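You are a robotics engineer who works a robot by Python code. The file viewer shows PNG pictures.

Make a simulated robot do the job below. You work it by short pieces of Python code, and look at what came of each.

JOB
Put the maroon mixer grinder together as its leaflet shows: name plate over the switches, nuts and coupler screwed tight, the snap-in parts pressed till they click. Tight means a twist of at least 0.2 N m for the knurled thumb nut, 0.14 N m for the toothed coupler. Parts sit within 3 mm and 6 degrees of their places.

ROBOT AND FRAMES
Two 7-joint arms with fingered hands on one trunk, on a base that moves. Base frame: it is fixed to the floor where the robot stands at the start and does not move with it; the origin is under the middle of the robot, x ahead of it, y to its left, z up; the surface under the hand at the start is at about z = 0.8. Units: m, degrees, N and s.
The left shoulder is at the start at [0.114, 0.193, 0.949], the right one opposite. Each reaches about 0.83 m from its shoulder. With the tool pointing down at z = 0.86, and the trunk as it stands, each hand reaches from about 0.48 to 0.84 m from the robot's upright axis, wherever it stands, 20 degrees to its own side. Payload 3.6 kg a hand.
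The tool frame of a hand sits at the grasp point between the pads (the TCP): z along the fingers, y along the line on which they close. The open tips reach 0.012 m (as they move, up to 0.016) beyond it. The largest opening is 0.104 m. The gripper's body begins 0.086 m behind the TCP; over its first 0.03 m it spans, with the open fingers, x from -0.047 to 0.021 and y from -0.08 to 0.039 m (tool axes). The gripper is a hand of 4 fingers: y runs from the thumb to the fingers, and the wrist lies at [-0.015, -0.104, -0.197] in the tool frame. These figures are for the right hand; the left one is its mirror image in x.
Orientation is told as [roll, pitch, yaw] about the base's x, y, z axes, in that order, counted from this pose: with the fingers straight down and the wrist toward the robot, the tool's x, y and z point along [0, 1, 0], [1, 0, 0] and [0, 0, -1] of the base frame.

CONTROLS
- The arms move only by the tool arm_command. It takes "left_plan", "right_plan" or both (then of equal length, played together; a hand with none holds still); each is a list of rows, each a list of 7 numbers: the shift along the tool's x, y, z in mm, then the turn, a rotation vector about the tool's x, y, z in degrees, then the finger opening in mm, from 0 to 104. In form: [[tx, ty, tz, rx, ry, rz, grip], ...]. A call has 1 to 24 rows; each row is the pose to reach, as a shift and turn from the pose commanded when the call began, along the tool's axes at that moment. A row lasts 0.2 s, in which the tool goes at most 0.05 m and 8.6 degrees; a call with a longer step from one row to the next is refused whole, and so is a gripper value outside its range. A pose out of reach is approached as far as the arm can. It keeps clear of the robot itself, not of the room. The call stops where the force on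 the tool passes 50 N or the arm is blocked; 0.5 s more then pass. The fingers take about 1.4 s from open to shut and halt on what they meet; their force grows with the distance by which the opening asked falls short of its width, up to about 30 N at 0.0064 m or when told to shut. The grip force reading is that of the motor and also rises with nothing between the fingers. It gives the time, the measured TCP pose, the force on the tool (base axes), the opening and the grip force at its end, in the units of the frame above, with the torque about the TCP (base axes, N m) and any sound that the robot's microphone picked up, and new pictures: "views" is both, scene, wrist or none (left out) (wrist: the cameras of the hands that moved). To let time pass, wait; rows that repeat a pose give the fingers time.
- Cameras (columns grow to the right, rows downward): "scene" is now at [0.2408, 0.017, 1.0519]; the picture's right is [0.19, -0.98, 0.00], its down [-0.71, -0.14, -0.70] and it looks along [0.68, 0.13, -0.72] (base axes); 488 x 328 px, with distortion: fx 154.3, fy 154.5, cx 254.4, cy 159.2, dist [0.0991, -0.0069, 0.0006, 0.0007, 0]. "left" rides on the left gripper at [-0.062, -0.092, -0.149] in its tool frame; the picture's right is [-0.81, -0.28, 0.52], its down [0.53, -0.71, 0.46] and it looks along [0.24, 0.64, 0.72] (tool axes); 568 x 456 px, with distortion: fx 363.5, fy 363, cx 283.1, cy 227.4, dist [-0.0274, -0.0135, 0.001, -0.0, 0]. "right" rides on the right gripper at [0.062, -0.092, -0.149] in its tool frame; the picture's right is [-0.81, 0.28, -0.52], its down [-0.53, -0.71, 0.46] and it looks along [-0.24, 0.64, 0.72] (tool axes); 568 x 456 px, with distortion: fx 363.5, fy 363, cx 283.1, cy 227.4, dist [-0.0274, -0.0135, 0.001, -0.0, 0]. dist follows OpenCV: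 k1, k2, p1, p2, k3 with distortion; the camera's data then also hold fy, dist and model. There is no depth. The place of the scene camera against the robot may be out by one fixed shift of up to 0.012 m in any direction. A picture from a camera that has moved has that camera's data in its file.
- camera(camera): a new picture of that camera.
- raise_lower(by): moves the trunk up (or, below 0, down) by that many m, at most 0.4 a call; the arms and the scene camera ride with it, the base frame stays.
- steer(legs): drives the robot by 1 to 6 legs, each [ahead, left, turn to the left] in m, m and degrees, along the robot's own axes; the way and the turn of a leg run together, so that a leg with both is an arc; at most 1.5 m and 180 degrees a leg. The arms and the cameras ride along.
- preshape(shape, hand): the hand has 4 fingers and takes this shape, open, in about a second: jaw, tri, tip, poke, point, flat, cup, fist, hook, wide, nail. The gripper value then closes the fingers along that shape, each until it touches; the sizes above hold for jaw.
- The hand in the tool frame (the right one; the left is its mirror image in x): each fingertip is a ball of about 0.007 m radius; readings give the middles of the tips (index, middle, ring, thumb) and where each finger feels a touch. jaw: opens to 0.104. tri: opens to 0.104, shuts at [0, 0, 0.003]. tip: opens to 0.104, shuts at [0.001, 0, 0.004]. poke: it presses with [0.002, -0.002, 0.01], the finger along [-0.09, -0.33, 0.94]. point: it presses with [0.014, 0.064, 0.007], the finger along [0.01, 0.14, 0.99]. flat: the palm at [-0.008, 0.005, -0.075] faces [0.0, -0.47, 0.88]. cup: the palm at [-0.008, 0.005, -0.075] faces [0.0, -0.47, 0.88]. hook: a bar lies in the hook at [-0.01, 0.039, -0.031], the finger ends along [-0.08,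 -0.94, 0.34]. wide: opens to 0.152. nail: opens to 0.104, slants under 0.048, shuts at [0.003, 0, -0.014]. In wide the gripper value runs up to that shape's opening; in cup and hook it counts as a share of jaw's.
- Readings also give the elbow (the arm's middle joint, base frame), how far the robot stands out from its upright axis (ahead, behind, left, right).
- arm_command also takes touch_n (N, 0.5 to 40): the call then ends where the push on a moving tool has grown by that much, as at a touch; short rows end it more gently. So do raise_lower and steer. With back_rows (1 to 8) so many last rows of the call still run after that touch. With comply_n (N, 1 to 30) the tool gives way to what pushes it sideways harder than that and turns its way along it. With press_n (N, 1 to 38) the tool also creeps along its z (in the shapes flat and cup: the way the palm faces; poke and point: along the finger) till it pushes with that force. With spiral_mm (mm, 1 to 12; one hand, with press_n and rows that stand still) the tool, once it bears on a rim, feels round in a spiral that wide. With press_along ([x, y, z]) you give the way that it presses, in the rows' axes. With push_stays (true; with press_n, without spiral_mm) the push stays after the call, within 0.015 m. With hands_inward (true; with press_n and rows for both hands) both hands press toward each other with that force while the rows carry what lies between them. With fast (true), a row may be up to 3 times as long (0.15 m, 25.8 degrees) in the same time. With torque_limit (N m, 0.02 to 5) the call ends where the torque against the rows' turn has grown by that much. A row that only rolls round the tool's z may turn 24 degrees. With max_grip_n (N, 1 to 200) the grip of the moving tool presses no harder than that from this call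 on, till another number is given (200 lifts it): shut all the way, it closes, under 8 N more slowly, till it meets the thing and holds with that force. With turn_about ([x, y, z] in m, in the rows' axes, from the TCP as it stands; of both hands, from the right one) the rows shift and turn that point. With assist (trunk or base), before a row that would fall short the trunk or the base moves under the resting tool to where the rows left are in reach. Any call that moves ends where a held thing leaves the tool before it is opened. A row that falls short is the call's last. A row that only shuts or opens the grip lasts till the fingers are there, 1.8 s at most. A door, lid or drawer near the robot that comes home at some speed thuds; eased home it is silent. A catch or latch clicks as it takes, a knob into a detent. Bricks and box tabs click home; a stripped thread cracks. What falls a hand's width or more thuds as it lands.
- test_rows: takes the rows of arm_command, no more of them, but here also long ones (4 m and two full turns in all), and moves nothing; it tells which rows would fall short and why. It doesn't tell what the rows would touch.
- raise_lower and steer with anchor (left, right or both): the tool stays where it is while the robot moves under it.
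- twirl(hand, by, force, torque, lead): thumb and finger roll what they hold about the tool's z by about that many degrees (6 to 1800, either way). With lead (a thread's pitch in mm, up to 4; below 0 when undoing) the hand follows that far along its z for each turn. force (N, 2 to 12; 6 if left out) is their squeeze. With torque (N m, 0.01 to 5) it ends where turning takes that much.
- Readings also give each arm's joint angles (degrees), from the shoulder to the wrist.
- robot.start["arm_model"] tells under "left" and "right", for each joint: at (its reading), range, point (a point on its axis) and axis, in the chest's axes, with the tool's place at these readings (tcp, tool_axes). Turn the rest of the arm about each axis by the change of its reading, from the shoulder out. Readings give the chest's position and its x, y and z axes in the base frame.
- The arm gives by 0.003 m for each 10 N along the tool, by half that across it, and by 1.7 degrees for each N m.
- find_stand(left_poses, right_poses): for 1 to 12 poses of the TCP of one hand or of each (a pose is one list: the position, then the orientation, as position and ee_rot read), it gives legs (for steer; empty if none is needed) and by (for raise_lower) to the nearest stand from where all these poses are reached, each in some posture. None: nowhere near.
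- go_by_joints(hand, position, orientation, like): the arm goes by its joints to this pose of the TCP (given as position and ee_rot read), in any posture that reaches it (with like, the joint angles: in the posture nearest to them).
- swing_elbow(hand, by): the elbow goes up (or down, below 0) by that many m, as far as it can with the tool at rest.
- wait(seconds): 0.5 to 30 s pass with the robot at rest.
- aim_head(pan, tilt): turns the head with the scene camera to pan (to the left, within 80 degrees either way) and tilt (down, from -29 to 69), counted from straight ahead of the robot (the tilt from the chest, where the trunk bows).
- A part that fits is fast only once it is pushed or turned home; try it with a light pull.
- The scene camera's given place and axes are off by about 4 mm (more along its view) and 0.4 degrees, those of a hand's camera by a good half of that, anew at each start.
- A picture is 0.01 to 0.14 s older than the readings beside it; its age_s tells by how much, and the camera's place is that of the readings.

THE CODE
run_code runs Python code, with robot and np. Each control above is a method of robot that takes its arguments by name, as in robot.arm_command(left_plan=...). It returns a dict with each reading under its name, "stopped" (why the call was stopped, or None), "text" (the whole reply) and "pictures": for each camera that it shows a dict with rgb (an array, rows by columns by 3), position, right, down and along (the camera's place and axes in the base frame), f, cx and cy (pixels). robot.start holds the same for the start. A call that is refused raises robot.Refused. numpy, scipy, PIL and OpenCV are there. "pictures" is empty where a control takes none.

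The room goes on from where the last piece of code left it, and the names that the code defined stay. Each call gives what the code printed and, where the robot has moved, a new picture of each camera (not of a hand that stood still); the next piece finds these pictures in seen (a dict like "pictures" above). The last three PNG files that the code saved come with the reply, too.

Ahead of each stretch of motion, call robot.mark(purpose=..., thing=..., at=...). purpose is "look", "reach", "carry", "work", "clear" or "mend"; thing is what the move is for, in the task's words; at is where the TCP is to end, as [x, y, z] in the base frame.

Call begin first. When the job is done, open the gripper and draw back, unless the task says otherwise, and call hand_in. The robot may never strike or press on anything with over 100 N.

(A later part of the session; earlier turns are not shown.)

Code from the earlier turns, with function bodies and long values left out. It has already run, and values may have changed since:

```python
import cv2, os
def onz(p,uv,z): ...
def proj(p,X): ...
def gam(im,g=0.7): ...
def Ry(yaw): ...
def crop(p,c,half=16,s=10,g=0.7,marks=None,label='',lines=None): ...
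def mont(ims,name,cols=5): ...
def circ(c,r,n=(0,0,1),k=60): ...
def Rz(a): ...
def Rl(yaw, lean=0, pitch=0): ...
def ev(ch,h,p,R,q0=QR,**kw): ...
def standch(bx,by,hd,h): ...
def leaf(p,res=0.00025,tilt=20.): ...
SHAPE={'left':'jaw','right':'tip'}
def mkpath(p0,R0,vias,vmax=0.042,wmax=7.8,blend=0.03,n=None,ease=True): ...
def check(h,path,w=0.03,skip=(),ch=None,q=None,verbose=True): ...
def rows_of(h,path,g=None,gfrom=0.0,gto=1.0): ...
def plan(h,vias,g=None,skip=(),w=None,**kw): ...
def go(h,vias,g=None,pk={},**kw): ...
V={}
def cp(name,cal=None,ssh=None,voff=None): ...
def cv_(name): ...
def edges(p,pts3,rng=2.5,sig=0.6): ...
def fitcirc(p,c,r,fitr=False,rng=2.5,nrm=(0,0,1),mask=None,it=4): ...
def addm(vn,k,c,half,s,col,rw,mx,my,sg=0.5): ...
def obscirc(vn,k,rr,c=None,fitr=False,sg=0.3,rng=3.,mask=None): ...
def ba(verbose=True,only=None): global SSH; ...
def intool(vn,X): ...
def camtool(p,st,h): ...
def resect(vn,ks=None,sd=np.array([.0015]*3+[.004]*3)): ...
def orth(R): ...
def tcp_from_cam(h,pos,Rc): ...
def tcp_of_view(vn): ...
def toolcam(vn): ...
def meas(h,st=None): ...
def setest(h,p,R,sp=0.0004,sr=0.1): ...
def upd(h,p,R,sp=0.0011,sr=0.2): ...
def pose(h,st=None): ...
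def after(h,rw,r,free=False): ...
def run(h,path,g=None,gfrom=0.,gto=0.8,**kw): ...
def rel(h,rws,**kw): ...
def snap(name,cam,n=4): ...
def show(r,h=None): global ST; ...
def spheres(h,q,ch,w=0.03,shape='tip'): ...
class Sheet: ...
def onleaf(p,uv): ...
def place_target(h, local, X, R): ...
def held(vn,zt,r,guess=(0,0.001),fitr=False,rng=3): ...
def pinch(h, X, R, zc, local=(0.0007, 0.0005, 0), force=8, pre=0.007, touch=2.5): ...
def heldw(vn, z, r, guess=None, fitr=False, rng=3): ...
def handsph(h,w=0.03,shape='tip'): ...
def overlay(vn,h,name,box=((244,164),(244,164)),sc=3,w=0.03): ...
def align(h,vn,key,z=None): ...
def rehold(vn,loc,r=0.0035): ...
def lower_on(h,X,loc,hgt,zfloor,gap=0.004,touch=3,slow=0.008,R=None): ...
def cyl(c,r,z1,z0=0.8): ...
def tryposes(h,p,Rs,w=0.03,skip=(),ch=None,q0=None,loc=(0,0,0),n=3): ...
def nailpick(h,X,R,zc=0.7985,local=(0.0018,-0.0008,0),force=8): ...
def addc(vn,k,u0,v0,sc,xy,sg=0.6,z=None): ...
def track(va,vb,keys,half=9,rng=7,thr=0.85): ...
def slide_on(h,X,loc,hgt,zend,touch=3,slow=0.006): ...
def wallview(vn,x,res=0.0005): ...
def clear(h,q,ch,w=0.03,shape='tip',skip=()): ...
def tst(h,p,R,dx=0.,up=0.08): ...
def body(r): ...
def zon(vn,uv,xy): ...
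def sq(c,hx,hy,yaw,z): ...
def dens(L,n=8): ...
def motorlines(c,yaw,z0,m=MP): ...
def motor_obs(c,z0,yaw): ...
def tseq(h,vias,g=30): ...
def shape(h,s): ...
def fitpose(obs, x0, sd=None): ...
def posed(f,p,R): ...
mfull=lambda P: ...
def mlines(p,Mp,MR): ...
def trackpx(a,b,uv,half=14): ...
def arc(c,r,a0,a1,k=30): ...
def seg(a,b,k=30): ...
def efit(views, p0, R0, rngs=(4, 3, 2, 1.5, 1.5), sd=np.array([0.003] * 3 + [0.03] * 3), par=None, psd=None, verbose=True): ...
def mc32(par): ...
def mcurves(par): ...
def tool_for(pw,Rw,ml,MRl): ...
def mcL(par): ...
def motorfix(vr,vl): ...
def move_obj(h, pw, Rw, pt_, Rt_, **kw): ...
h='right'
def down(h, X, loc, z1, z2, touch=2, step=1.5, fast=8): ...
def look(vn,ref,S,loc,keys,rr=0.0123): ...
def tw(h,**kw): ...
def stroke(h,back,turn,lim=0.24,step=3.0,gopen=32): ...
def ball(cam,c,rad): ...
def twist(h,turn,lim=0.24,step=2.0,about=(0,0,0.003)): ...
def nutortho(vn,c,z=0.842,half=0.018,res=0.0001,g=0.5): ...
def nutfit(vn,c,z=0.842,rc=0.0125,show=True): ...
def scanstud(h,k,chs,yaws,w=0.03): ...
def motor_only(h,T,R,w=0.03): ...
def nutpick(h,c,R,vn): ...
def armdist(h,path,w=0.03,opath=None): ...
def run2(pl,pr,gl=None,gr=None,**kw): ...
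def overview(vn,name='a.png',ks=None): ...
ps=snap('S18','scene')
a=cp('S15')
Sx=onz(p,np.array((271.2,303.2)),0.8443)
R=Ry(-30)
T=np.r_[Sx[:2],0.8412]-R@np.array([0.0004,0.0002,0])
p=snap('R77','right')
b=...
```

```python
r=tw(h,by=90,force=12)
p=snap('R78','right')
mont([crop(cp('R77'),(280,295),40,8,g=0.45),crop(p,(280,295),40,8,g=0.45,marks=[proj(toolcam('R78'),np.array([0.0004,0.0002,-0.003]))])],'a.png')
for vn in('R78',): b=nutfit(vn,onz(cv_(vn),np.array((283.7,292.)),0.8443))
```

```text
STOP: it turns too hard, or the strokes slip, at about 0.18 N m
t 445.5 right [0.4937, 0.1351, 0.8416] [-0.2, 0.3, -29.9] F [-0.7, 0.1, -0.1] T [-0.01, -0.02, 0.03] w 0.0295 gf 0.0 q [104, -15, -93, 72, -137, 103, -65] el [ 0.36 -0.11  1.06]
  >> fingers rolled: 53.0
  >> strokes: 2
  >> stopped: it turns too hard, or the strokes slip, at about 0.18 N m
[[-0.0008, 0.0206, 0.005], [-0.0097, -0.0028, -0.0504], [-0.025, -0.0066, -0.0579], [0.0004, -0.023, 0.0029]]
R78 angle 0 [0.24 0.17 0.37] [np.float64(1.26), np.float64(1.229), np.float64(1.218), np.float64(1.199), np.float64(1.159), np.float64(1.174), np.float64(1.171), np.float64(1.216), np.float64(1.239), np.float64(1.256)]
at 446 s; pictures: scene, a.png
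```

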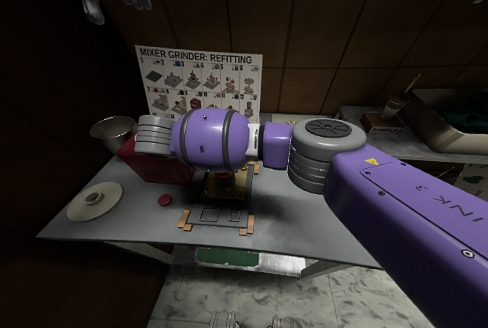

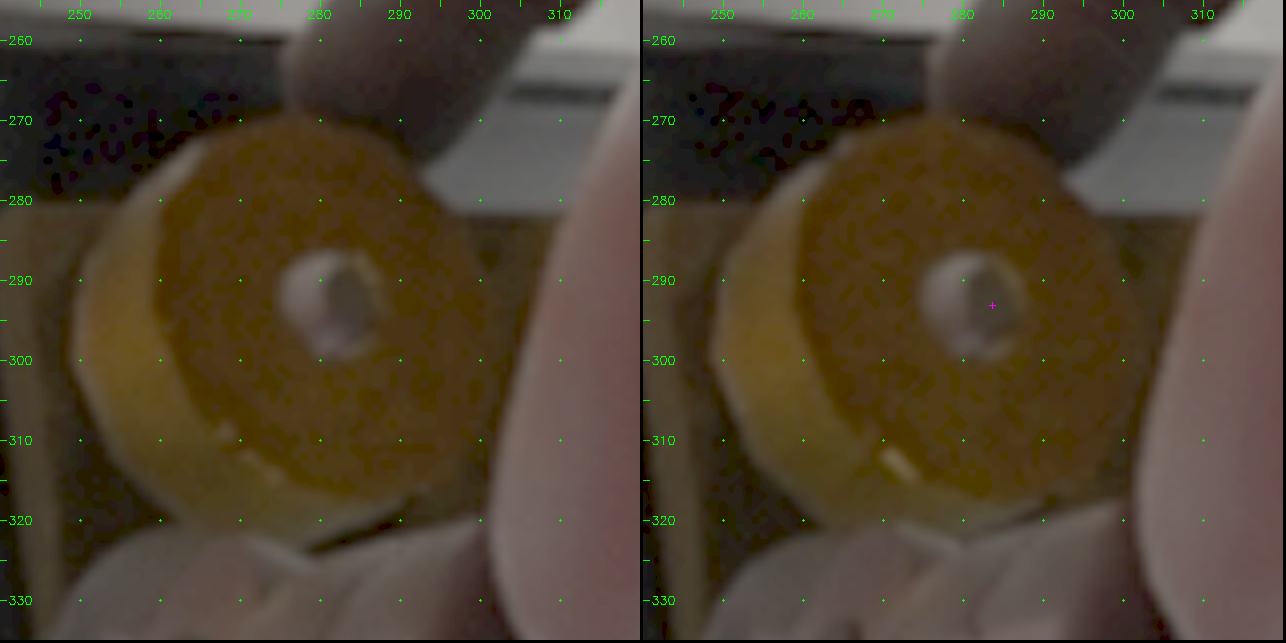

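```python
r=rel(h,[[0,0,0,0,0,0,0]],max_grip_n=200);print(r['right_fingertips'])
if r['right_width']>0.012:
    r=twist(h,12,0.23,2.0,about=(0.0005,0,0.003))
p=snap('R79','right')
mont([crop(cp('R78'),(280,295),40,8,g=0.45),crop(p,(280,295),40,8,g=0.45,marks=[proj(toolcam('R79'),np.array([0.0004,0.0002,-0.003]))])],'a.png')
for vn in('R79',): b=nutfit(vn,onz(cv_(vn),np.array((283.7,292.)),0.8443))
```

```text
t 446.8 right [0.4925, 0.1328, 0.8415] [-0.5, 0.1, -30.1] F [-4.8, -4.8, 0.3] T [-0.04, -0.05, -0.06] w 0.0186 gf 30.3 q [104, -15, -93, 72, -137, 104, -65] el [ 0.36 -0.11  1.06]
  >> right_touch: [[0.002, 0.0108, 0.0034], -, -, [-0.0013, -0.0109, 0.0017]]
   est [0.4933 0.1345 0.8421] [ -0.26   0.2  -29.96]
[[-0.0003, 0.0149, 0.0032], [-0.0083, -0.0038, -0.0527], [-0.026, -0.0065, -0.0613], [-0.0038, -0.0156, 0.0023]]
t 448.5 right [0.4922, 0.1329, 0.8412] [-0.2, 0.0, -41.6] F [-6.3, -7.5, 0.6] T [-0.04, -0.04, 0.07] w 0.0168 gf 29.6 q [103, -19, -92, 64, -136, 108, -58] el [ 0.35 -0.09  1.06]
  >> right_touch: [[0.0016, 0.0103, 0.0032], -, -, [-0.002, -0.011, 0.0009]]
   est [0.493  0.1341 0.8419] [ -0.25   0.14 -41.85]
[0.0014, 0.0144, 0.0028] [-0.0048, -0.0131, 0.0005]
R79 angle 18 [0.3  2.69 1.87] [np.float64(0.704), np.float64(0.717), np.float64(0.809), np.float64(0.766), np.float64(0.737), np.float64(0.675), np.float64(0.915), np.float64(0.853), np.float64(0.725), np.float64(0.703)]
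at 449 s; pictures: scene, right, a.png
```

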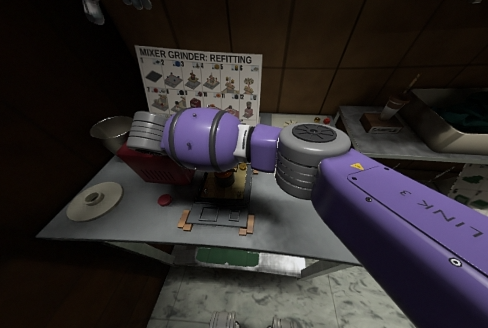

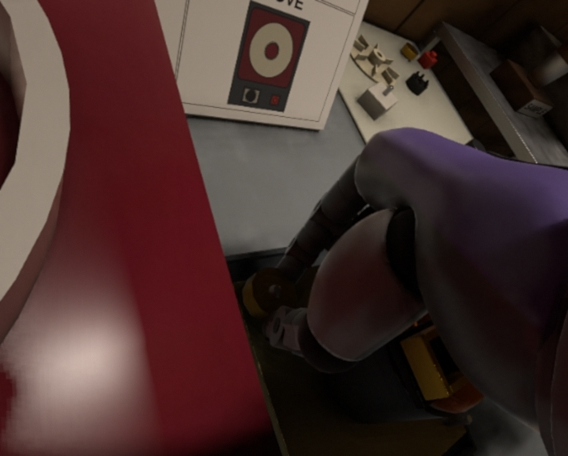

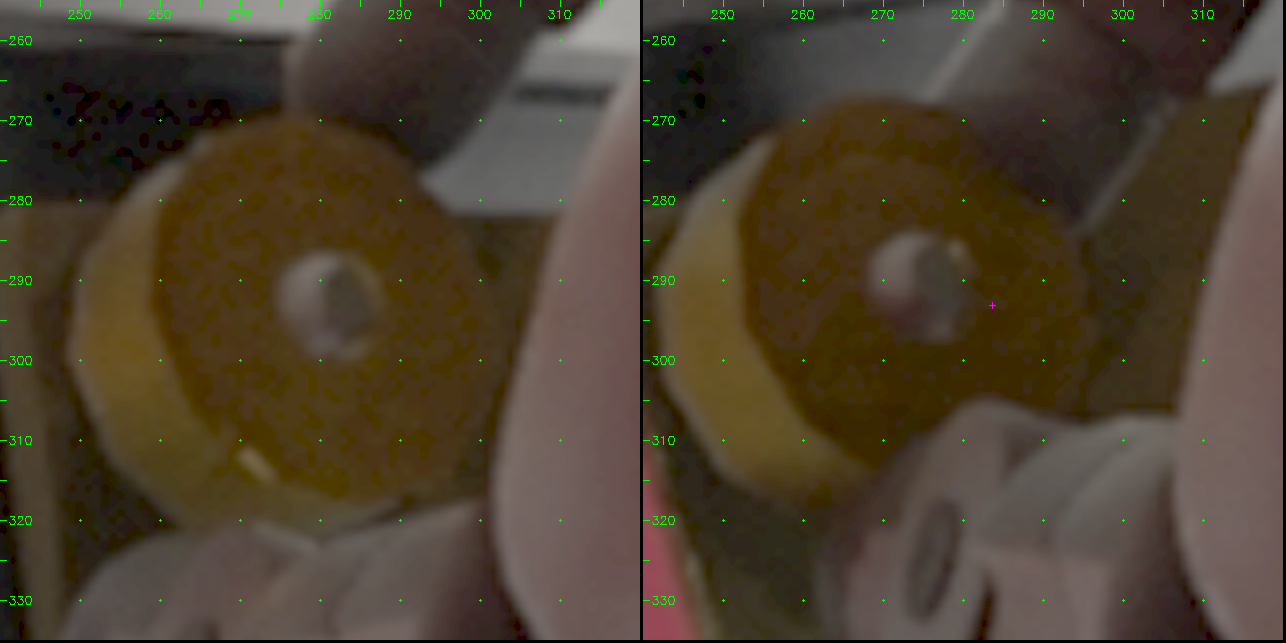

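```python
b=nutfit('R79',onz(cv_('R79'),np.array((276.5,290.3)),0.8443))
SHAPE['right']='jaw'
for y in(-20,-30,-40,-50):
    R=Ry(y);T=np.r_[Sx[:2],0.8412]-R@np.array([-0.0065,0,0])
    print(y,motor_only('right',T,R,0.02),'open',motor_only('right',T+[0,0,0.015],R,0.104)[0].min(),motor_only('right',T+[0,0,0.015],R,0.104)[1])
SHAPE['right']='tip'
```

```text
R79 angle 3 [ 0.48 -0.51  0.42] [np.float64(1.254), np.float64(1.256), np.float64(1.222), np.float64(1.204), np.float64(1.2), np.float64(1.187), np.float64(1.179), np.float64(1.206), np.float64(1.238), np.float64(1.234)]
-20 (array([0.004, 0.04 , 0.058, 0.039, 0.003, 0.022, 0.011, 0.015, 0.019, 0.027, 0.065, 0.113, 0.003, 0.007, 0.034, 0.196, 0.148, 0.088, 0.057, 0.042,
       0.048, 0.347, 0.293, 0.241, 0.092, 0.091]), np.float64(0.034)) open 0.018 0.038
-30 (array([0.004, 0.039, 0.058, 0.032, 0.003, 0.025, 0.017, 0.016, 0.027, 0.036, 0.074, 0.12 , 0.003, 0.007, 0.028, 0.182, 0.135, 0.078, 0.049, 0.04 ,
       0.052, 0.344, 0.287, 0.232, 0.1  , 0.1  ]), np.float64(0.023)) open 0.021 0.028
-40 (array([0.003, 0.039, 0.058, 0.026, 0.003, 0.028, 0.023, 0.016, 0.035, 0.045, 0.083, 0.126, 0.003, 0.007, 0.02 , 0.17 , 0.124, 0.069, 0.044, 0.04 ,
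       0.057, 0.341, 0.282, 0.224, 0.108, 0.109]), np.float64(0.018)) open 0.023 0.018
-50 (array([0.003, 0.037, 0.053, 0.018, 0.003, 0.029, 0.025, 0.016, 0.038, 0.05 , 0.088, 0.127, 0.003, 0.006, 0.012, 0.163, 0.117, 0.064, 0.041, 0.04 ,
       0.06 , 0.339, 0.279, 0.22 , 0.112, 0.114]), np.float64(0.02)) open 0.021 0.013
at 449 s; pictures: none, as the robot has not moved
```

```python
robot.mark(purpose='reach',thing='knurled thumb nut',at=[0.497,0.141,0.8412])
rel(h,[[0,0,0,0,0,0,36]])
P_,R_=pose(h);R=Ry(-26);JL=np.array([-0.0065,0.0,0.003])
T=np.r_[Sx[:2],0.8382]-R@JL
go(h,[(P_+[0,0,0.012],Ry(-38)),(T+[0,0,0.018],R)],g=36,pk=dict(vmax=0.015,blend=0.005))
shape(h,'jaw')
r=rel(h,[[0,0,0,0,0,0,38]]);print(r['right_fingertips'])
p=snap('R80','right')
mont([crop(p,(275,310),50,8,g=0.45,lines=[proj(p,circ(Sx,0.0022)),proj(p,circ(np.r_[Sx[:2],0.842],0.0123))])],'b.png')
```

```text
t 450.4 right [0.4925, 0.1327, 0.841] [-0.2, -0.1, -41.6] F [0.2, 1.0, -0.6] T [0.03, 0.01, 0.01] w 0.0391 gf 0.0 q [103, -20, -92, 64, -136, 108, -58] el [ 0.35 -0.09  1.06]
   est [0.4927 0.1336 0.8415] [ -0.25   0.03 -41.75]
t 451.8 right [0.4976, 0.1429, 0.8589] [0.1, 0.1, -26.4] F [0.8, 0.1, 0.0] T [0.05, 0.0, 0.0] w 0.0386 gf 0.1 q [107, -15, -93, 72, -136, 102, -68] el [ 0.36 -0.11  1.08]
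   est [0.4972 0.1411 0.8591] [  0.02   0.02 -26.1 ]
t 452.7 right [0.4974, 0.1431, 0.8587] [0.2, 0.2, -26.4] F [0.3, 0.2, 1.3] T [0.03, 0.04, 0.0] w 0.0976 gf 0.0 q [107, -15, -93, 72, -136, 102, -68] el [ 0.36 -0.11  1.08]
[[0.0053, 0.0586, 0.0033], [-0.011, 0.0529, 0.0056], [-0.0268, 0.0518, 0.0023], [0.0004, -0.0583, 0.0013]]
t 454.5 right [0.4975, 0.1431, 0.8588] [0.1, 0.2, -26.5] F [-0.2, -0.5, -0.8] T [-0.01, 0.01, -0.02] w 0.0371 gf 0.0 q [107, -15, -93, 72, -136, 102, -68] el [ 0.36 -0.11  1.08]
   est [0.4973 0.1415 0.8591] [  0.04   0.06 -26.18]
[[0.0052, 0.0254, 0.0041], [-0.0108, 0.0251, 0.0029], [-0.0267, 0.0268, -0.0001], [0.0006, -0.0242, 0.0018]]
at 454 s; pictures: scene, right, b.png
```

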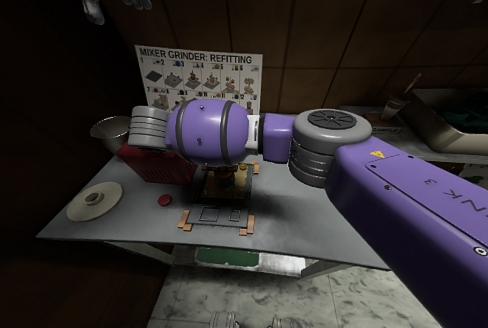

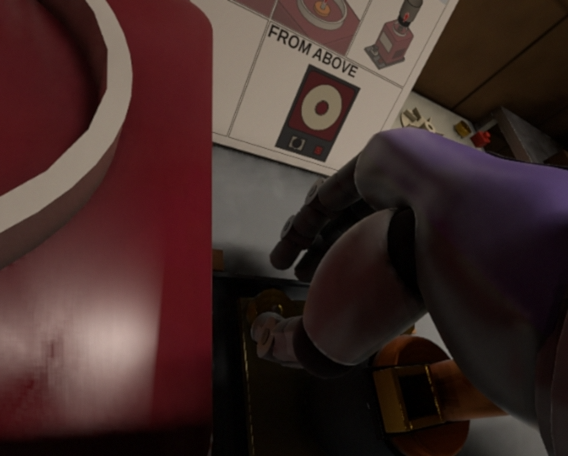

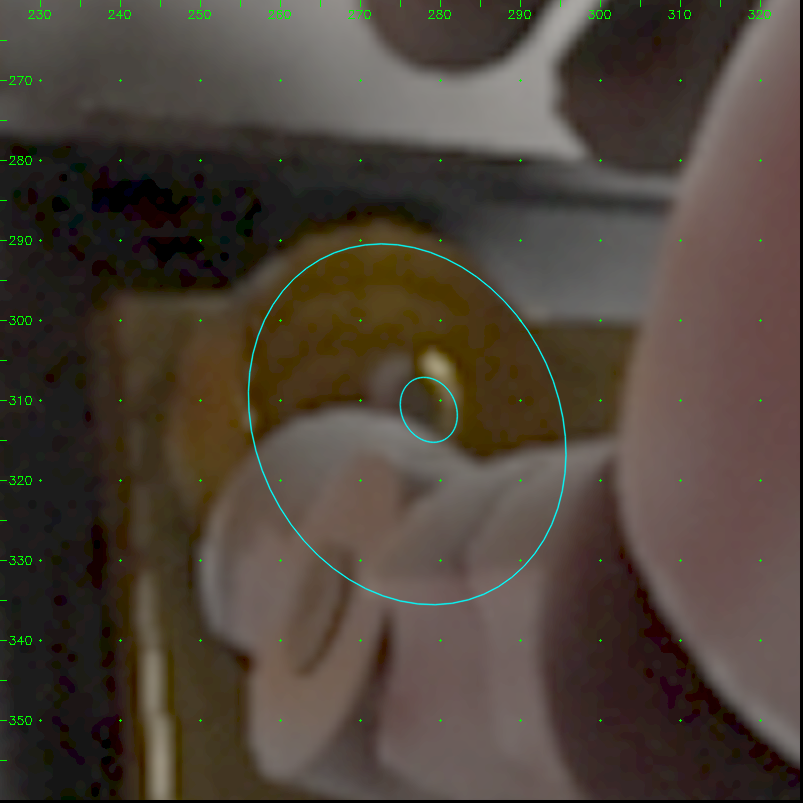

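```python
Sx=onz(p,np.array((278.3,308.7)),0.8443);print(Sx)
R=Rl(-26,0,-3);T=np.r_[Sx[:2],0.8372]-R@JL;print(T)
r=run(h,[(T+[0,0,z],R) for z in(0.013,0.006,0.002,0)],g=38,touch_n=3)
p=snap('R81','right')
robot.mark(purpose='work',thing='knurled thumb nut',at=[0.497,0.141,0.840])
r=rel(h,[[0,0,0,0,0,0,0]],max_grip_n=200);print(r['right_fingertips'])
p=snap('R82','right')
mont([crop(cp('R81'),(285,298),45,7,g=0.45,marks=[proj(toolcam('R81'),np.array([-0.0065,0,-0.004]))]),crop(p,(285,298),45,7,g=0.45)],'a.png')
```

```text
[0.4956 0.1349 0.8443]
[0.4983 0.1408 0.8402]
t 455.8 right [0.4972, 0.142, 0.8417] [0.5, -3.0, -25.9] F [-0.2, -0.1, 2.9] T [0.03, 0.07, -0.02] w 0.0395 gf 0.0 q [106, -16, -96, 72, -139, 101, -66] el [ 0.36 -0.11  1.07]
   est [0.4982 0.141  0.8404] [  0.09  -3.   -25.98]
t 457.3 right [0.4978, 0.1416, 0.8423] [0.6, -3.1, -25.7] F [-0.8, 2.1, 15.6] T [0.13, -0.02, 0.04] w 0.0071 gf 9.8 q [106, -16, -96, 72, -139, 101, -66] el [ 0.36 -0.11  1.07]
  >> right_touch: [-, [-0.01, 0.01, 0.0045], -, [-0.0009, -0.0138, 0.0062]]
   est [0.4981 0.1412 0.8408] [  0.2   -3.03 -25.94]
[[0.0062, 0.0088, 0.0045], [-0.0109, 0.0137, 0.0049], [-0.0271, 0.0041, 0.0009], [-0.0001, -0.0161, 0.0036]]
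at 457 s; pictures: scene, right, a.png
```

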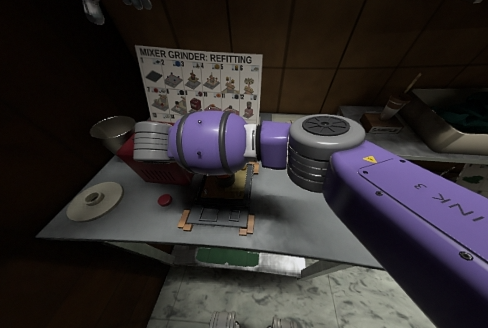

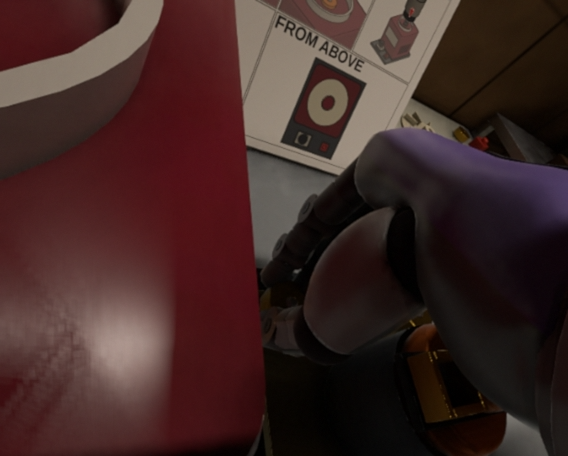

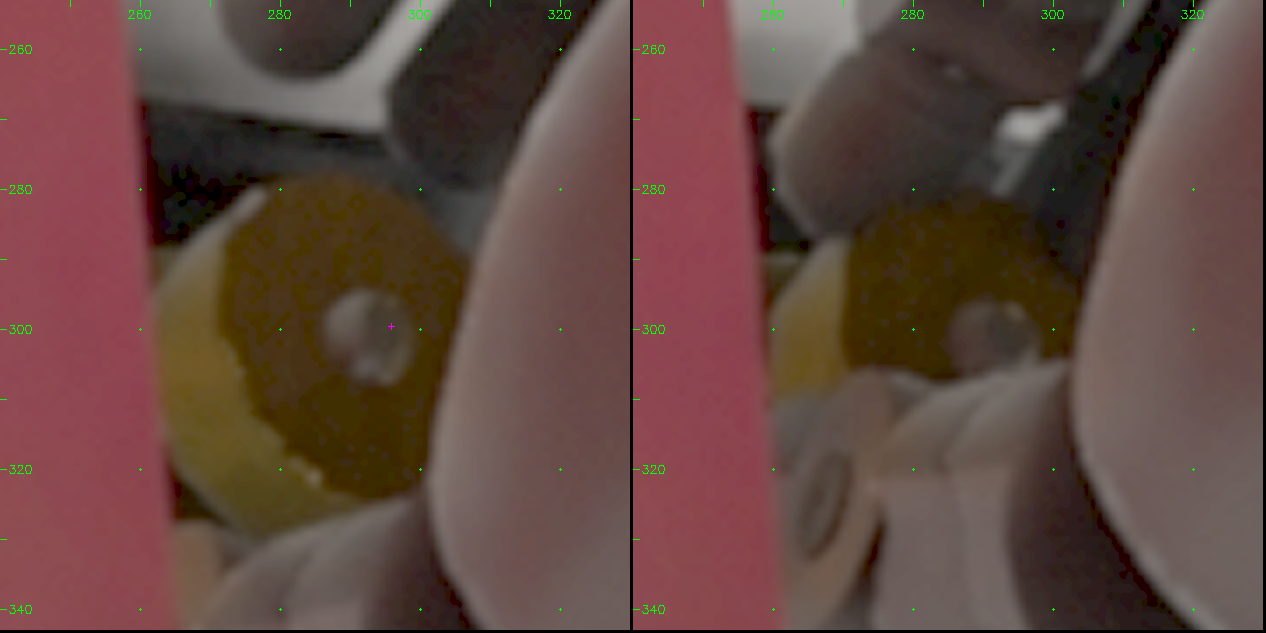

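```python
P_,R_=pose(h);up=R_.T@np.array([0,0,1.]);u=up*2.6
r=rel(h,[np.r_[u*0.6,0,0,0,30],np.r_[u,0,0,0,30],np.r_[u,0,0,0,30],np.r_[u,0,0,0,30]])
r=rel(h,[[0,0,0,0,0,0,0]],max_grip_n=200);print(r['right_fingertips'])
p=snap('R83','right')
mont([crop(cp('R81'),(285,298),45,7,g=0.45),crop(p,(285,298),45,7,g=0.45)],'a.png')
```

```text
t 458.3 right [0.4989, 0.1423, 0.8426] [0.5, -3.1, -25.8] F [0.3, 0.2, 0.7] T [0.01, -0.02, -0.03] w 0.0285 gf 0.0 q [106, -16, -96, 72, -139, 101, -66] el [ 0.36 -0.11  1.07]
   est [0.4984 0.1415 0.8435] [  0.27  -3.05 -25.91]
t 459.6 right [0.4992, 0.1422, 0.8426] [0.5, -3.0, -25.7] F [1.3, 2.4, -0.1] T [-0.02, 0.02, -0.01] w 0.0162 gf 27.0 q [106, -16, -96, 72, -139, 101, -66] el [ 0.36 -0.11  1.07]
  >> right_touch: [[0.0019, 0.0076, 0.0027], [-0.0093, 0.0107, 0.0047], -, [-0.0014, -0.0114, 0.0021]]
   est [0.4985 0.1416 0.8434] [  0.3   -3.04 -25.88]
[[0.0069, 0.0093, 0.0034], [-0.0108, 0.0156, 0.0045], [-0.0268, 0.0083, -0.0006], [0.001, -0.0157, 0.002]]
at 460 s; pictures: scene, right, a.png
```

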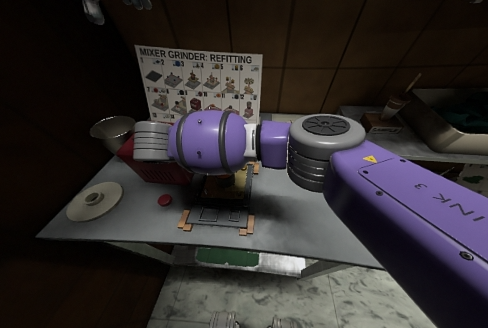

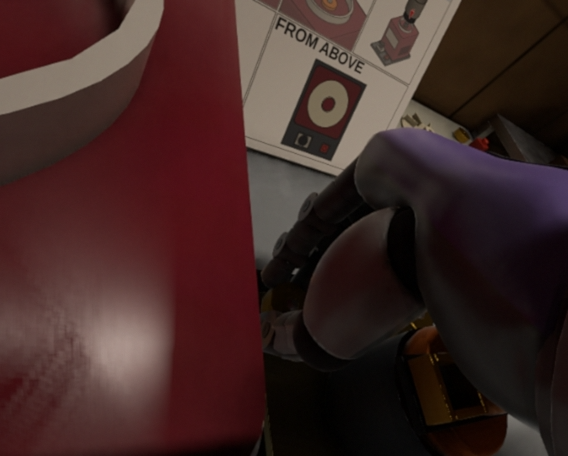

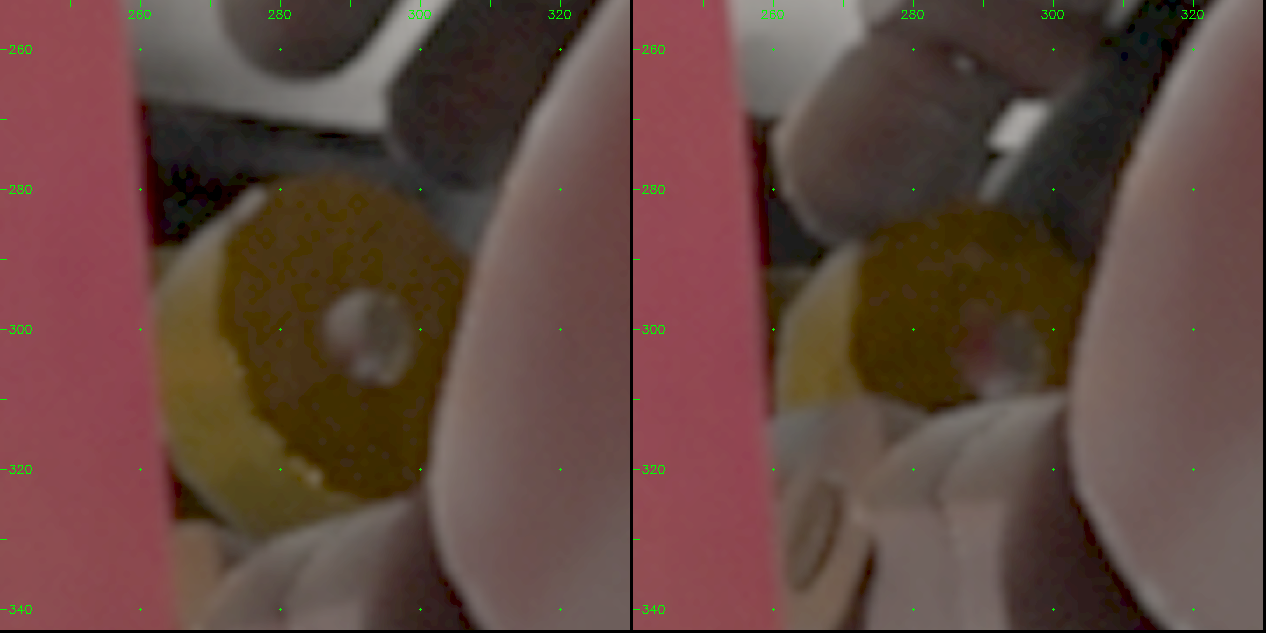

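```python
r=twist(h,14,0.24,1.75,about=(-0.0065,0,0.003));print(r['right_fingertips'])
p=snap('R84','right')
mont([crop(cp('R83'),(285,298),45,7,g=0.45),crop(p,(285,298),45,7,g=0.45)],'a.png')
```

```text
t 461.7 right [0.5053, 0.1377, 0.844] [0.5, -3.6, -39.8] F [8.2, -3.9, 1.8] T [-0.01, -0.02, 0.07] w 0.0002 gf 29.9 q [105, -21, -95, 61, -137, 106, -59] el [ 0.35 -0.08  1.07]
  >> right_touch: [-, [-0.008, 0.0051, 0.0043], -, -]
   !! pose off from the expected by [ 6.6 -4.1  0.7]
   est [0.5052 0.1377 0.844 ] [  0.35  -3.14 -39.85]
[0.0057, 0.004, 0.0037] [0.0089, 0.0008, -0.0019]
[[0.0057, 0.004, 0.0037], [-0.0089, 0.0084, 0.0059], [-0.0268, -0.0015, 0.0012], [0.0089, 0.0008, -0.0019]]
at 462 s; pictures: scene, right, a.png
```

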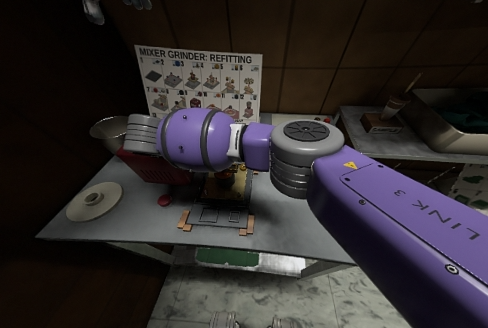

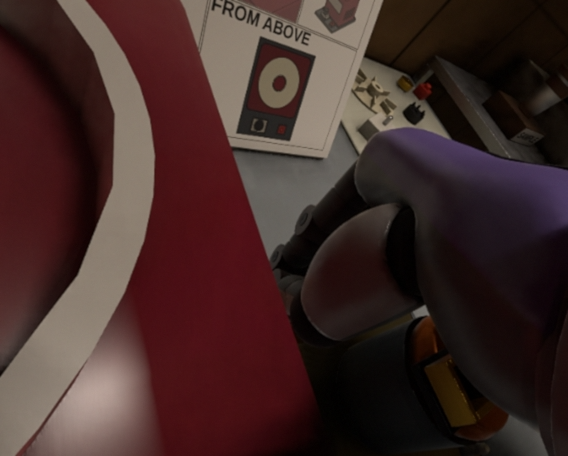

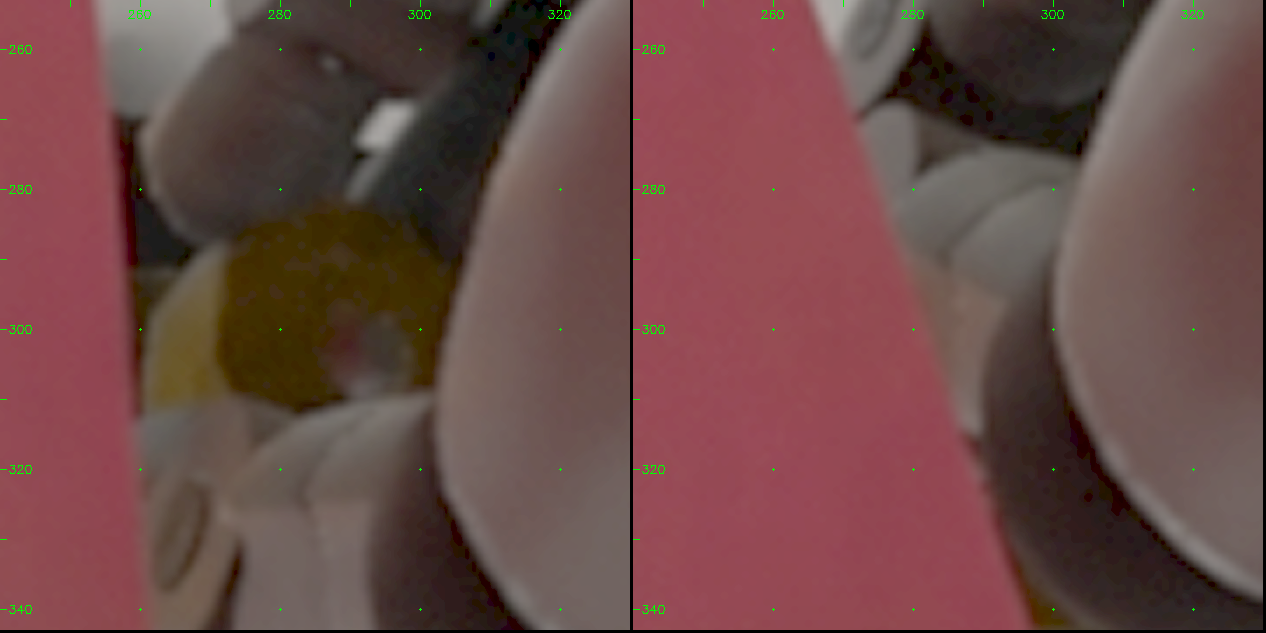

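```python
robot.mark(purpose='mend',thing='knurled thumb nut',at=[0.495,0.135,0.8415])
setest(h,np.array([0.4986,0.1418,0.8433]),pose(h)[1],0.001,0.2)
P_,R_=pose(h);R=Ry(-41);T=np.r_[Sx[:2],0.860]-R@np.array([0.0003,0.0003,0])
r=run(h,[(P_+[0.002,-0.001,0.008],R_),(P_+[0,-0.002,0.015],R_),(T,R)],g=40,gto=0.6)
shape(h,'tip')
r=rel(h,[[0,0,0,0,0,0,38]])
p=snap('R85','right')
mont([crop(p,(270,305),45,9,g=0.4,lines=[proj(p,circ(Sx,0.0022))])],'b.png')
```

```text
t 462.7 right [0.4967, 0.1334, 0.8598] [-0.2, 0.4, -41.0] F [0.2, -0.7, 0.0] T [0.0, -0.01, -0.04] w 0.0375 gf 0.0 q [106, -19, -91, 65, -134, 108, -59] el [ 0.35 -0.09  1.08]
   est [0.4959 0.1342 0.8599] [ -0.1   0.2 -41. ]
t 463.6 right [0.4968, 0.1336, 0.8599] [-0.2, 0.3, -41.0] F [0.7, 0.3, -0.2] T [-0.01, 0.04, 0.0] w 0.0953 gf 0.1 q [106, -19, -91, 65, -134, 108, -59] el [ 0.35 -0.09  1.08]
[[-0.0003, 0.0553, 0.0029], [-0.0092, -0.003, -0.0442], [-0.025, -0.0062, -0.0532], [0.0004, -0.0596, 0.0017]]
t 465.6 right [0.4968, 0.1336, 0.8598] [-0.2, 0.3, -41.0] F [0.3, 0.1, -0.1] T [-0.01, 0.02, 0.0] w 0.035 gf 0.1 q [106, -19, -91, 65, -134, 108, -59] el [ 0.35 -0.09  1.08]
   est [0.4962 0.134  0.8599] [ -0.14   0.24 -41.  ]
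at 466 s; pictures: scene, right, b.png
```

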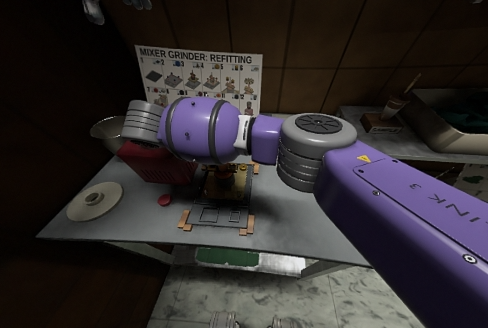

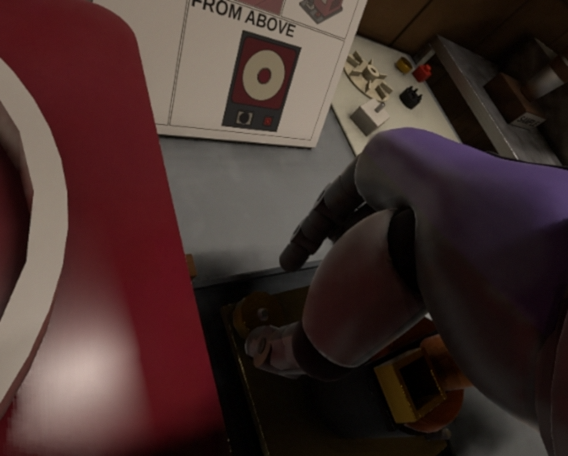

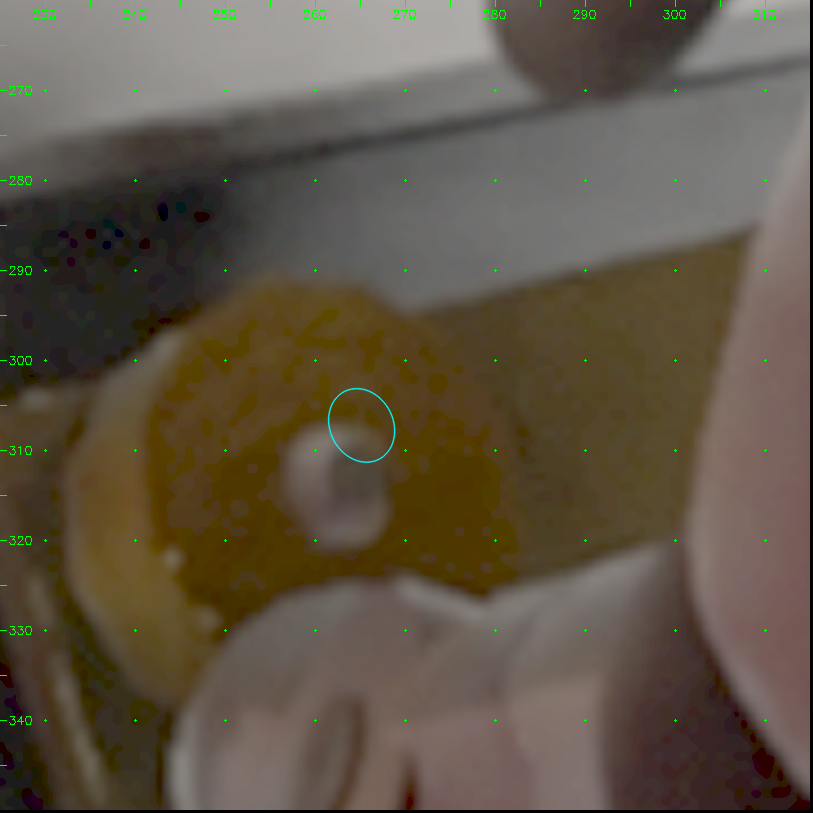

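```python
Sx=onz(p,np.array((264.7,313.3)),0.8443);print(Sx)
b=nutfit('R85',Sx)
im=gam(nutortho('R85',Sx),0.4).copy()
for k in range(12):
    a=np.radians(b[1]+30*k);x=b[2][0]+(12.5+b[2][2]+1.0)*np.cos(a);y=b[2][1]+(12.5+b[2][2]+1.0)*np.sin(a);cv2.circle(im,(int(180-y*10),int(180-x*10)),2,(255,0,255),-1)
im2=gam(nutortho('R78',onz(cv_('R78'),np.array((283.7,292.)),0.8443)),0.4)
mont([cv2.resize(im,None,fx=1.6,fy=1.6),cv2.resize(im2,None,fx=1.6,fy=1.6)],'a.png')
```

```text
[0.4926 0.1363 0.8443]
R85 angle 0 [0.56 0.21 0.06] [np.float64(1.016), np.float64(1.014), np.float64(0.982), np.float64(0.97), np.float64(0.972), np.float64(0.987), np.float64(0.978), np.float64(0.989), np.float64(0.996), np.float64(1.003)]
at 466 s; pictures: a.png
```

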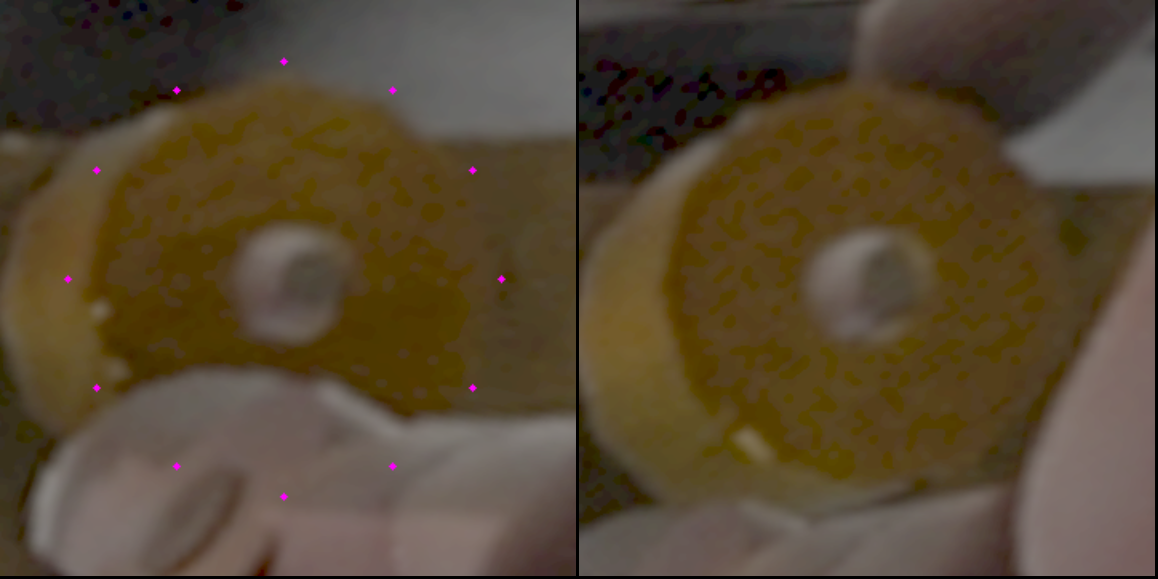

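```python
R=Ry(-44.5);T=np.r_[Sx[:2],0.8416]-R@np.array([0.0002,0.0,0])
r=run(h,[(T+[0,0,z],R) for z in(0.015,0.007,0.002,0)],g=32,touch_n=3)
p=snap('R86','right')
mont([crop(p,(280,295),40,10,g=0.45,marks=[proj(toolcam('R86'),np.array([0.0002,0.0,-0.0027]))])],'a.png')
```

```text
t 466.9 right [0.4927, 0.136, 0.842] [0.2, 0.0, -44.3] F [0.5, 0.5, -0.4] T [0.0, -0.02, -0.01] w 0.0328 gf 0.0 q [104, -21, -93, 62, -135, 108, -56] el [ 0.35 -0.08  1.07]
   est [0.4925 0.1361 0.8417] [  0.04   0.   -44.46]
at 467 s; pictures: scene, right, a.png
```

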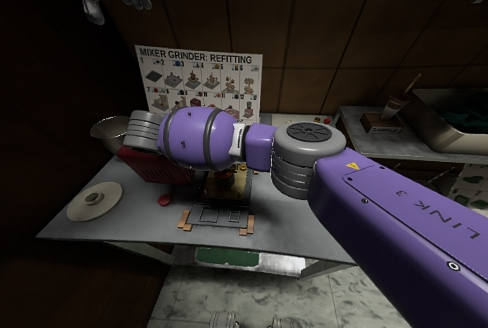

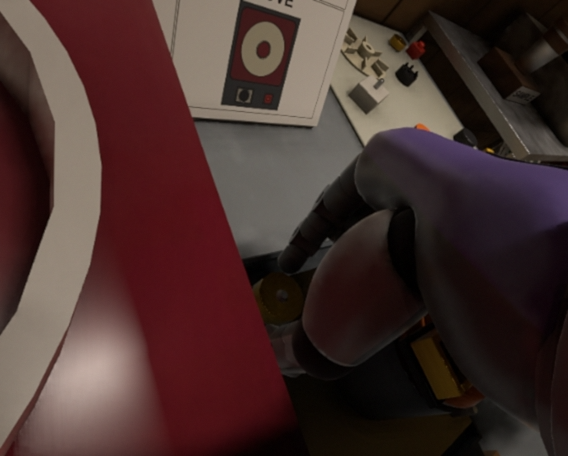

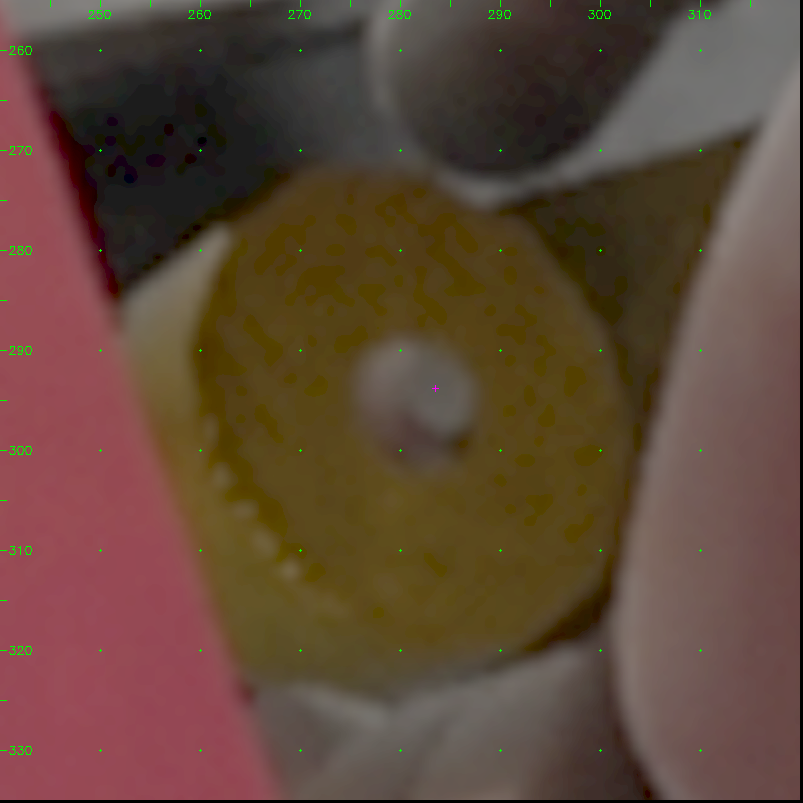

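```python
robot.mark(purpose='work',thing='knurled thumb nut',at=[0.4926,0.136,0.8417])
r=tw(h,by=90,force=12)
p=snap('R87','right')
mont([crop(cp('R86'),(280,295),40,8,g=0.45),crop(p,(280,295),40,8,g=0.45)],'a.png')
for vn in('R86','R87'): b=nutfit(vn,onz(cv_(vn),np.array((283.7,294.)),0.8443))
```

```text
STOP: it turns too hard, or the strokes slip, at about 0.23 N m
t 474.1 right [0.4922, 0.1358, 0.8422] [0.2, 0.0, -44.3] F [0.3, -0.5, 0.3] T [-0.02, 0.0, 0.02] w 0.0223 gf 0.1 q [104, -21, -92, 62, -135, 108, -56] el [ 0.35 -0.08  1.07]
  >> fingers rolled: 41.0
  >> strokes: 2
  >> stopped: it turns too hard, or the strokes slip, at about 0.23 N m
[[0.0001, 0.0158, 0.004], [-0.0096, -0.0033, -0.051], [-0.0247, -0.0061, -0.0584], [0.0003, -0.0204, 0.0019]]
R86 angle 9 [-0.75 -0.31  0.81] [np.float64(1.387), np.float64(1.381), np.float64(1.399), np.float64(1.421), np.float64(1.397), np.float64(1.393), np.float64(1.37), np.float64(1.36), np.float64(1.371), np.float64(1.373)]
R87 angle 15 [ 0.82 -0.35  0.13] [np.float64(1.271), np.float64(1.256), np.float64(1.264), np.float64(1.273), np.float64(1.277), np.float64(1.317), np.float64(1.305), np.float64(1.317), np.float64(1.307), np.float64(1.283)]
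at 474 s; pictures: scene, right, a.png
```

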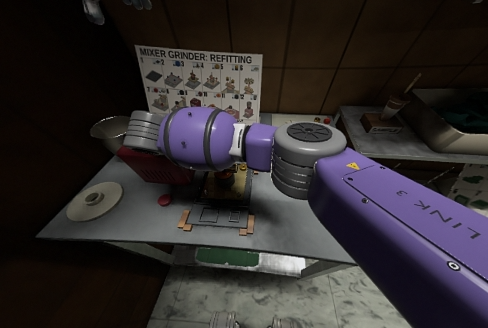

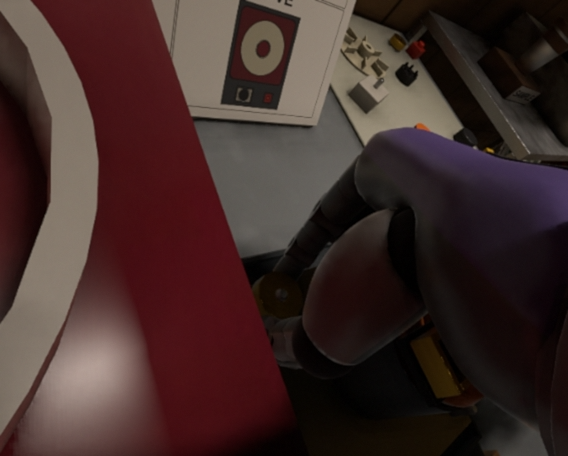

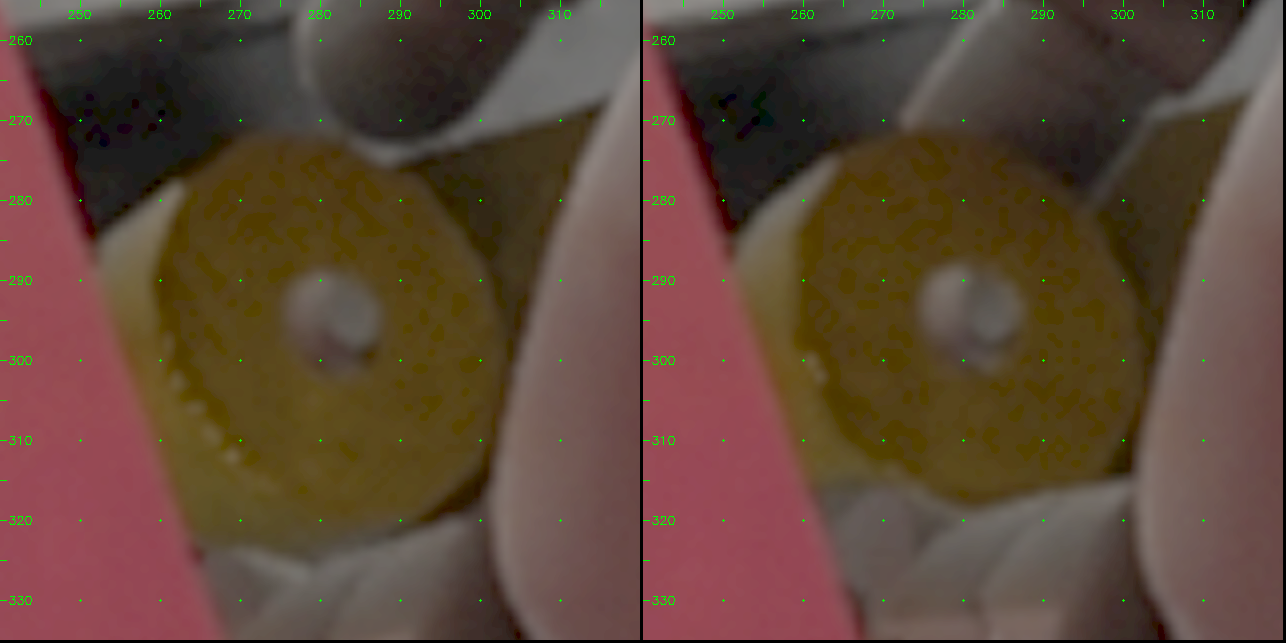

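```python
r=rel(h,[[0,0,0,0,0,0,30],[0,0,0,0,0,-7,30],[0,0,0,0,0,-14,30]])
r=tw(h,by=90,force=12)
p=snap('R88','right')
mont([crop(cp('R78'),(280,295),40,8,g=0.45),crop(p,(280,295),40,8,g=0.45)],'a.png')
for vn in('R88',): b=nutfit(vn,onz(cv_(vn),np.array((283.7,293.5)),0.8443))
```

```text
t 475.4 right [0.4919, 0.1357, 0.8415] [0.1, -0.3, -30.6] F [0.4, -0.2, -0.4] T [-0.05, 0.0, 0.02] w 0.0297 gf 0.1 q [106, -15, -95, 72, -136, 103, -63] el [ 0.36 -0.11  1.07]
   est [0.4923 0.1355 0.8418] [  0.12  -0.14 -30.4 ]
t 488.8 right [0.492, 0.1359, 0.8411] [0.0, -0.2, -30.6] F [-0.1, -0.4, 0.5] T [0.01, 0.0, 0.0] w 0.0257 gf 0.1 q [105, -16, -95, 72, -135, 103, -63] el [ 0.36 -0.11  1.07]
  >> fingers rolled: 96.0
  >> strokes: 5
[[0.0072, 0.0186, 0.0038], [-0.0094, -0.0033, -0.0508], [-0.0246, -0.0062, -0.0593], [-0.0079, -0.0175, 0.0029]]
R88 angle 24 [1.85 0.72 1.4 ] [np.float64(0.889), np.float64(0.904), np.float64(0.903), np.float64(0.892), np.float64(0.897), np.float64(0.868), np.float64(0.851), np.float64(0.88), np.float64(1.066), np.float64(0.902)]
at 489 s; pictures: scene, right, a.png
```

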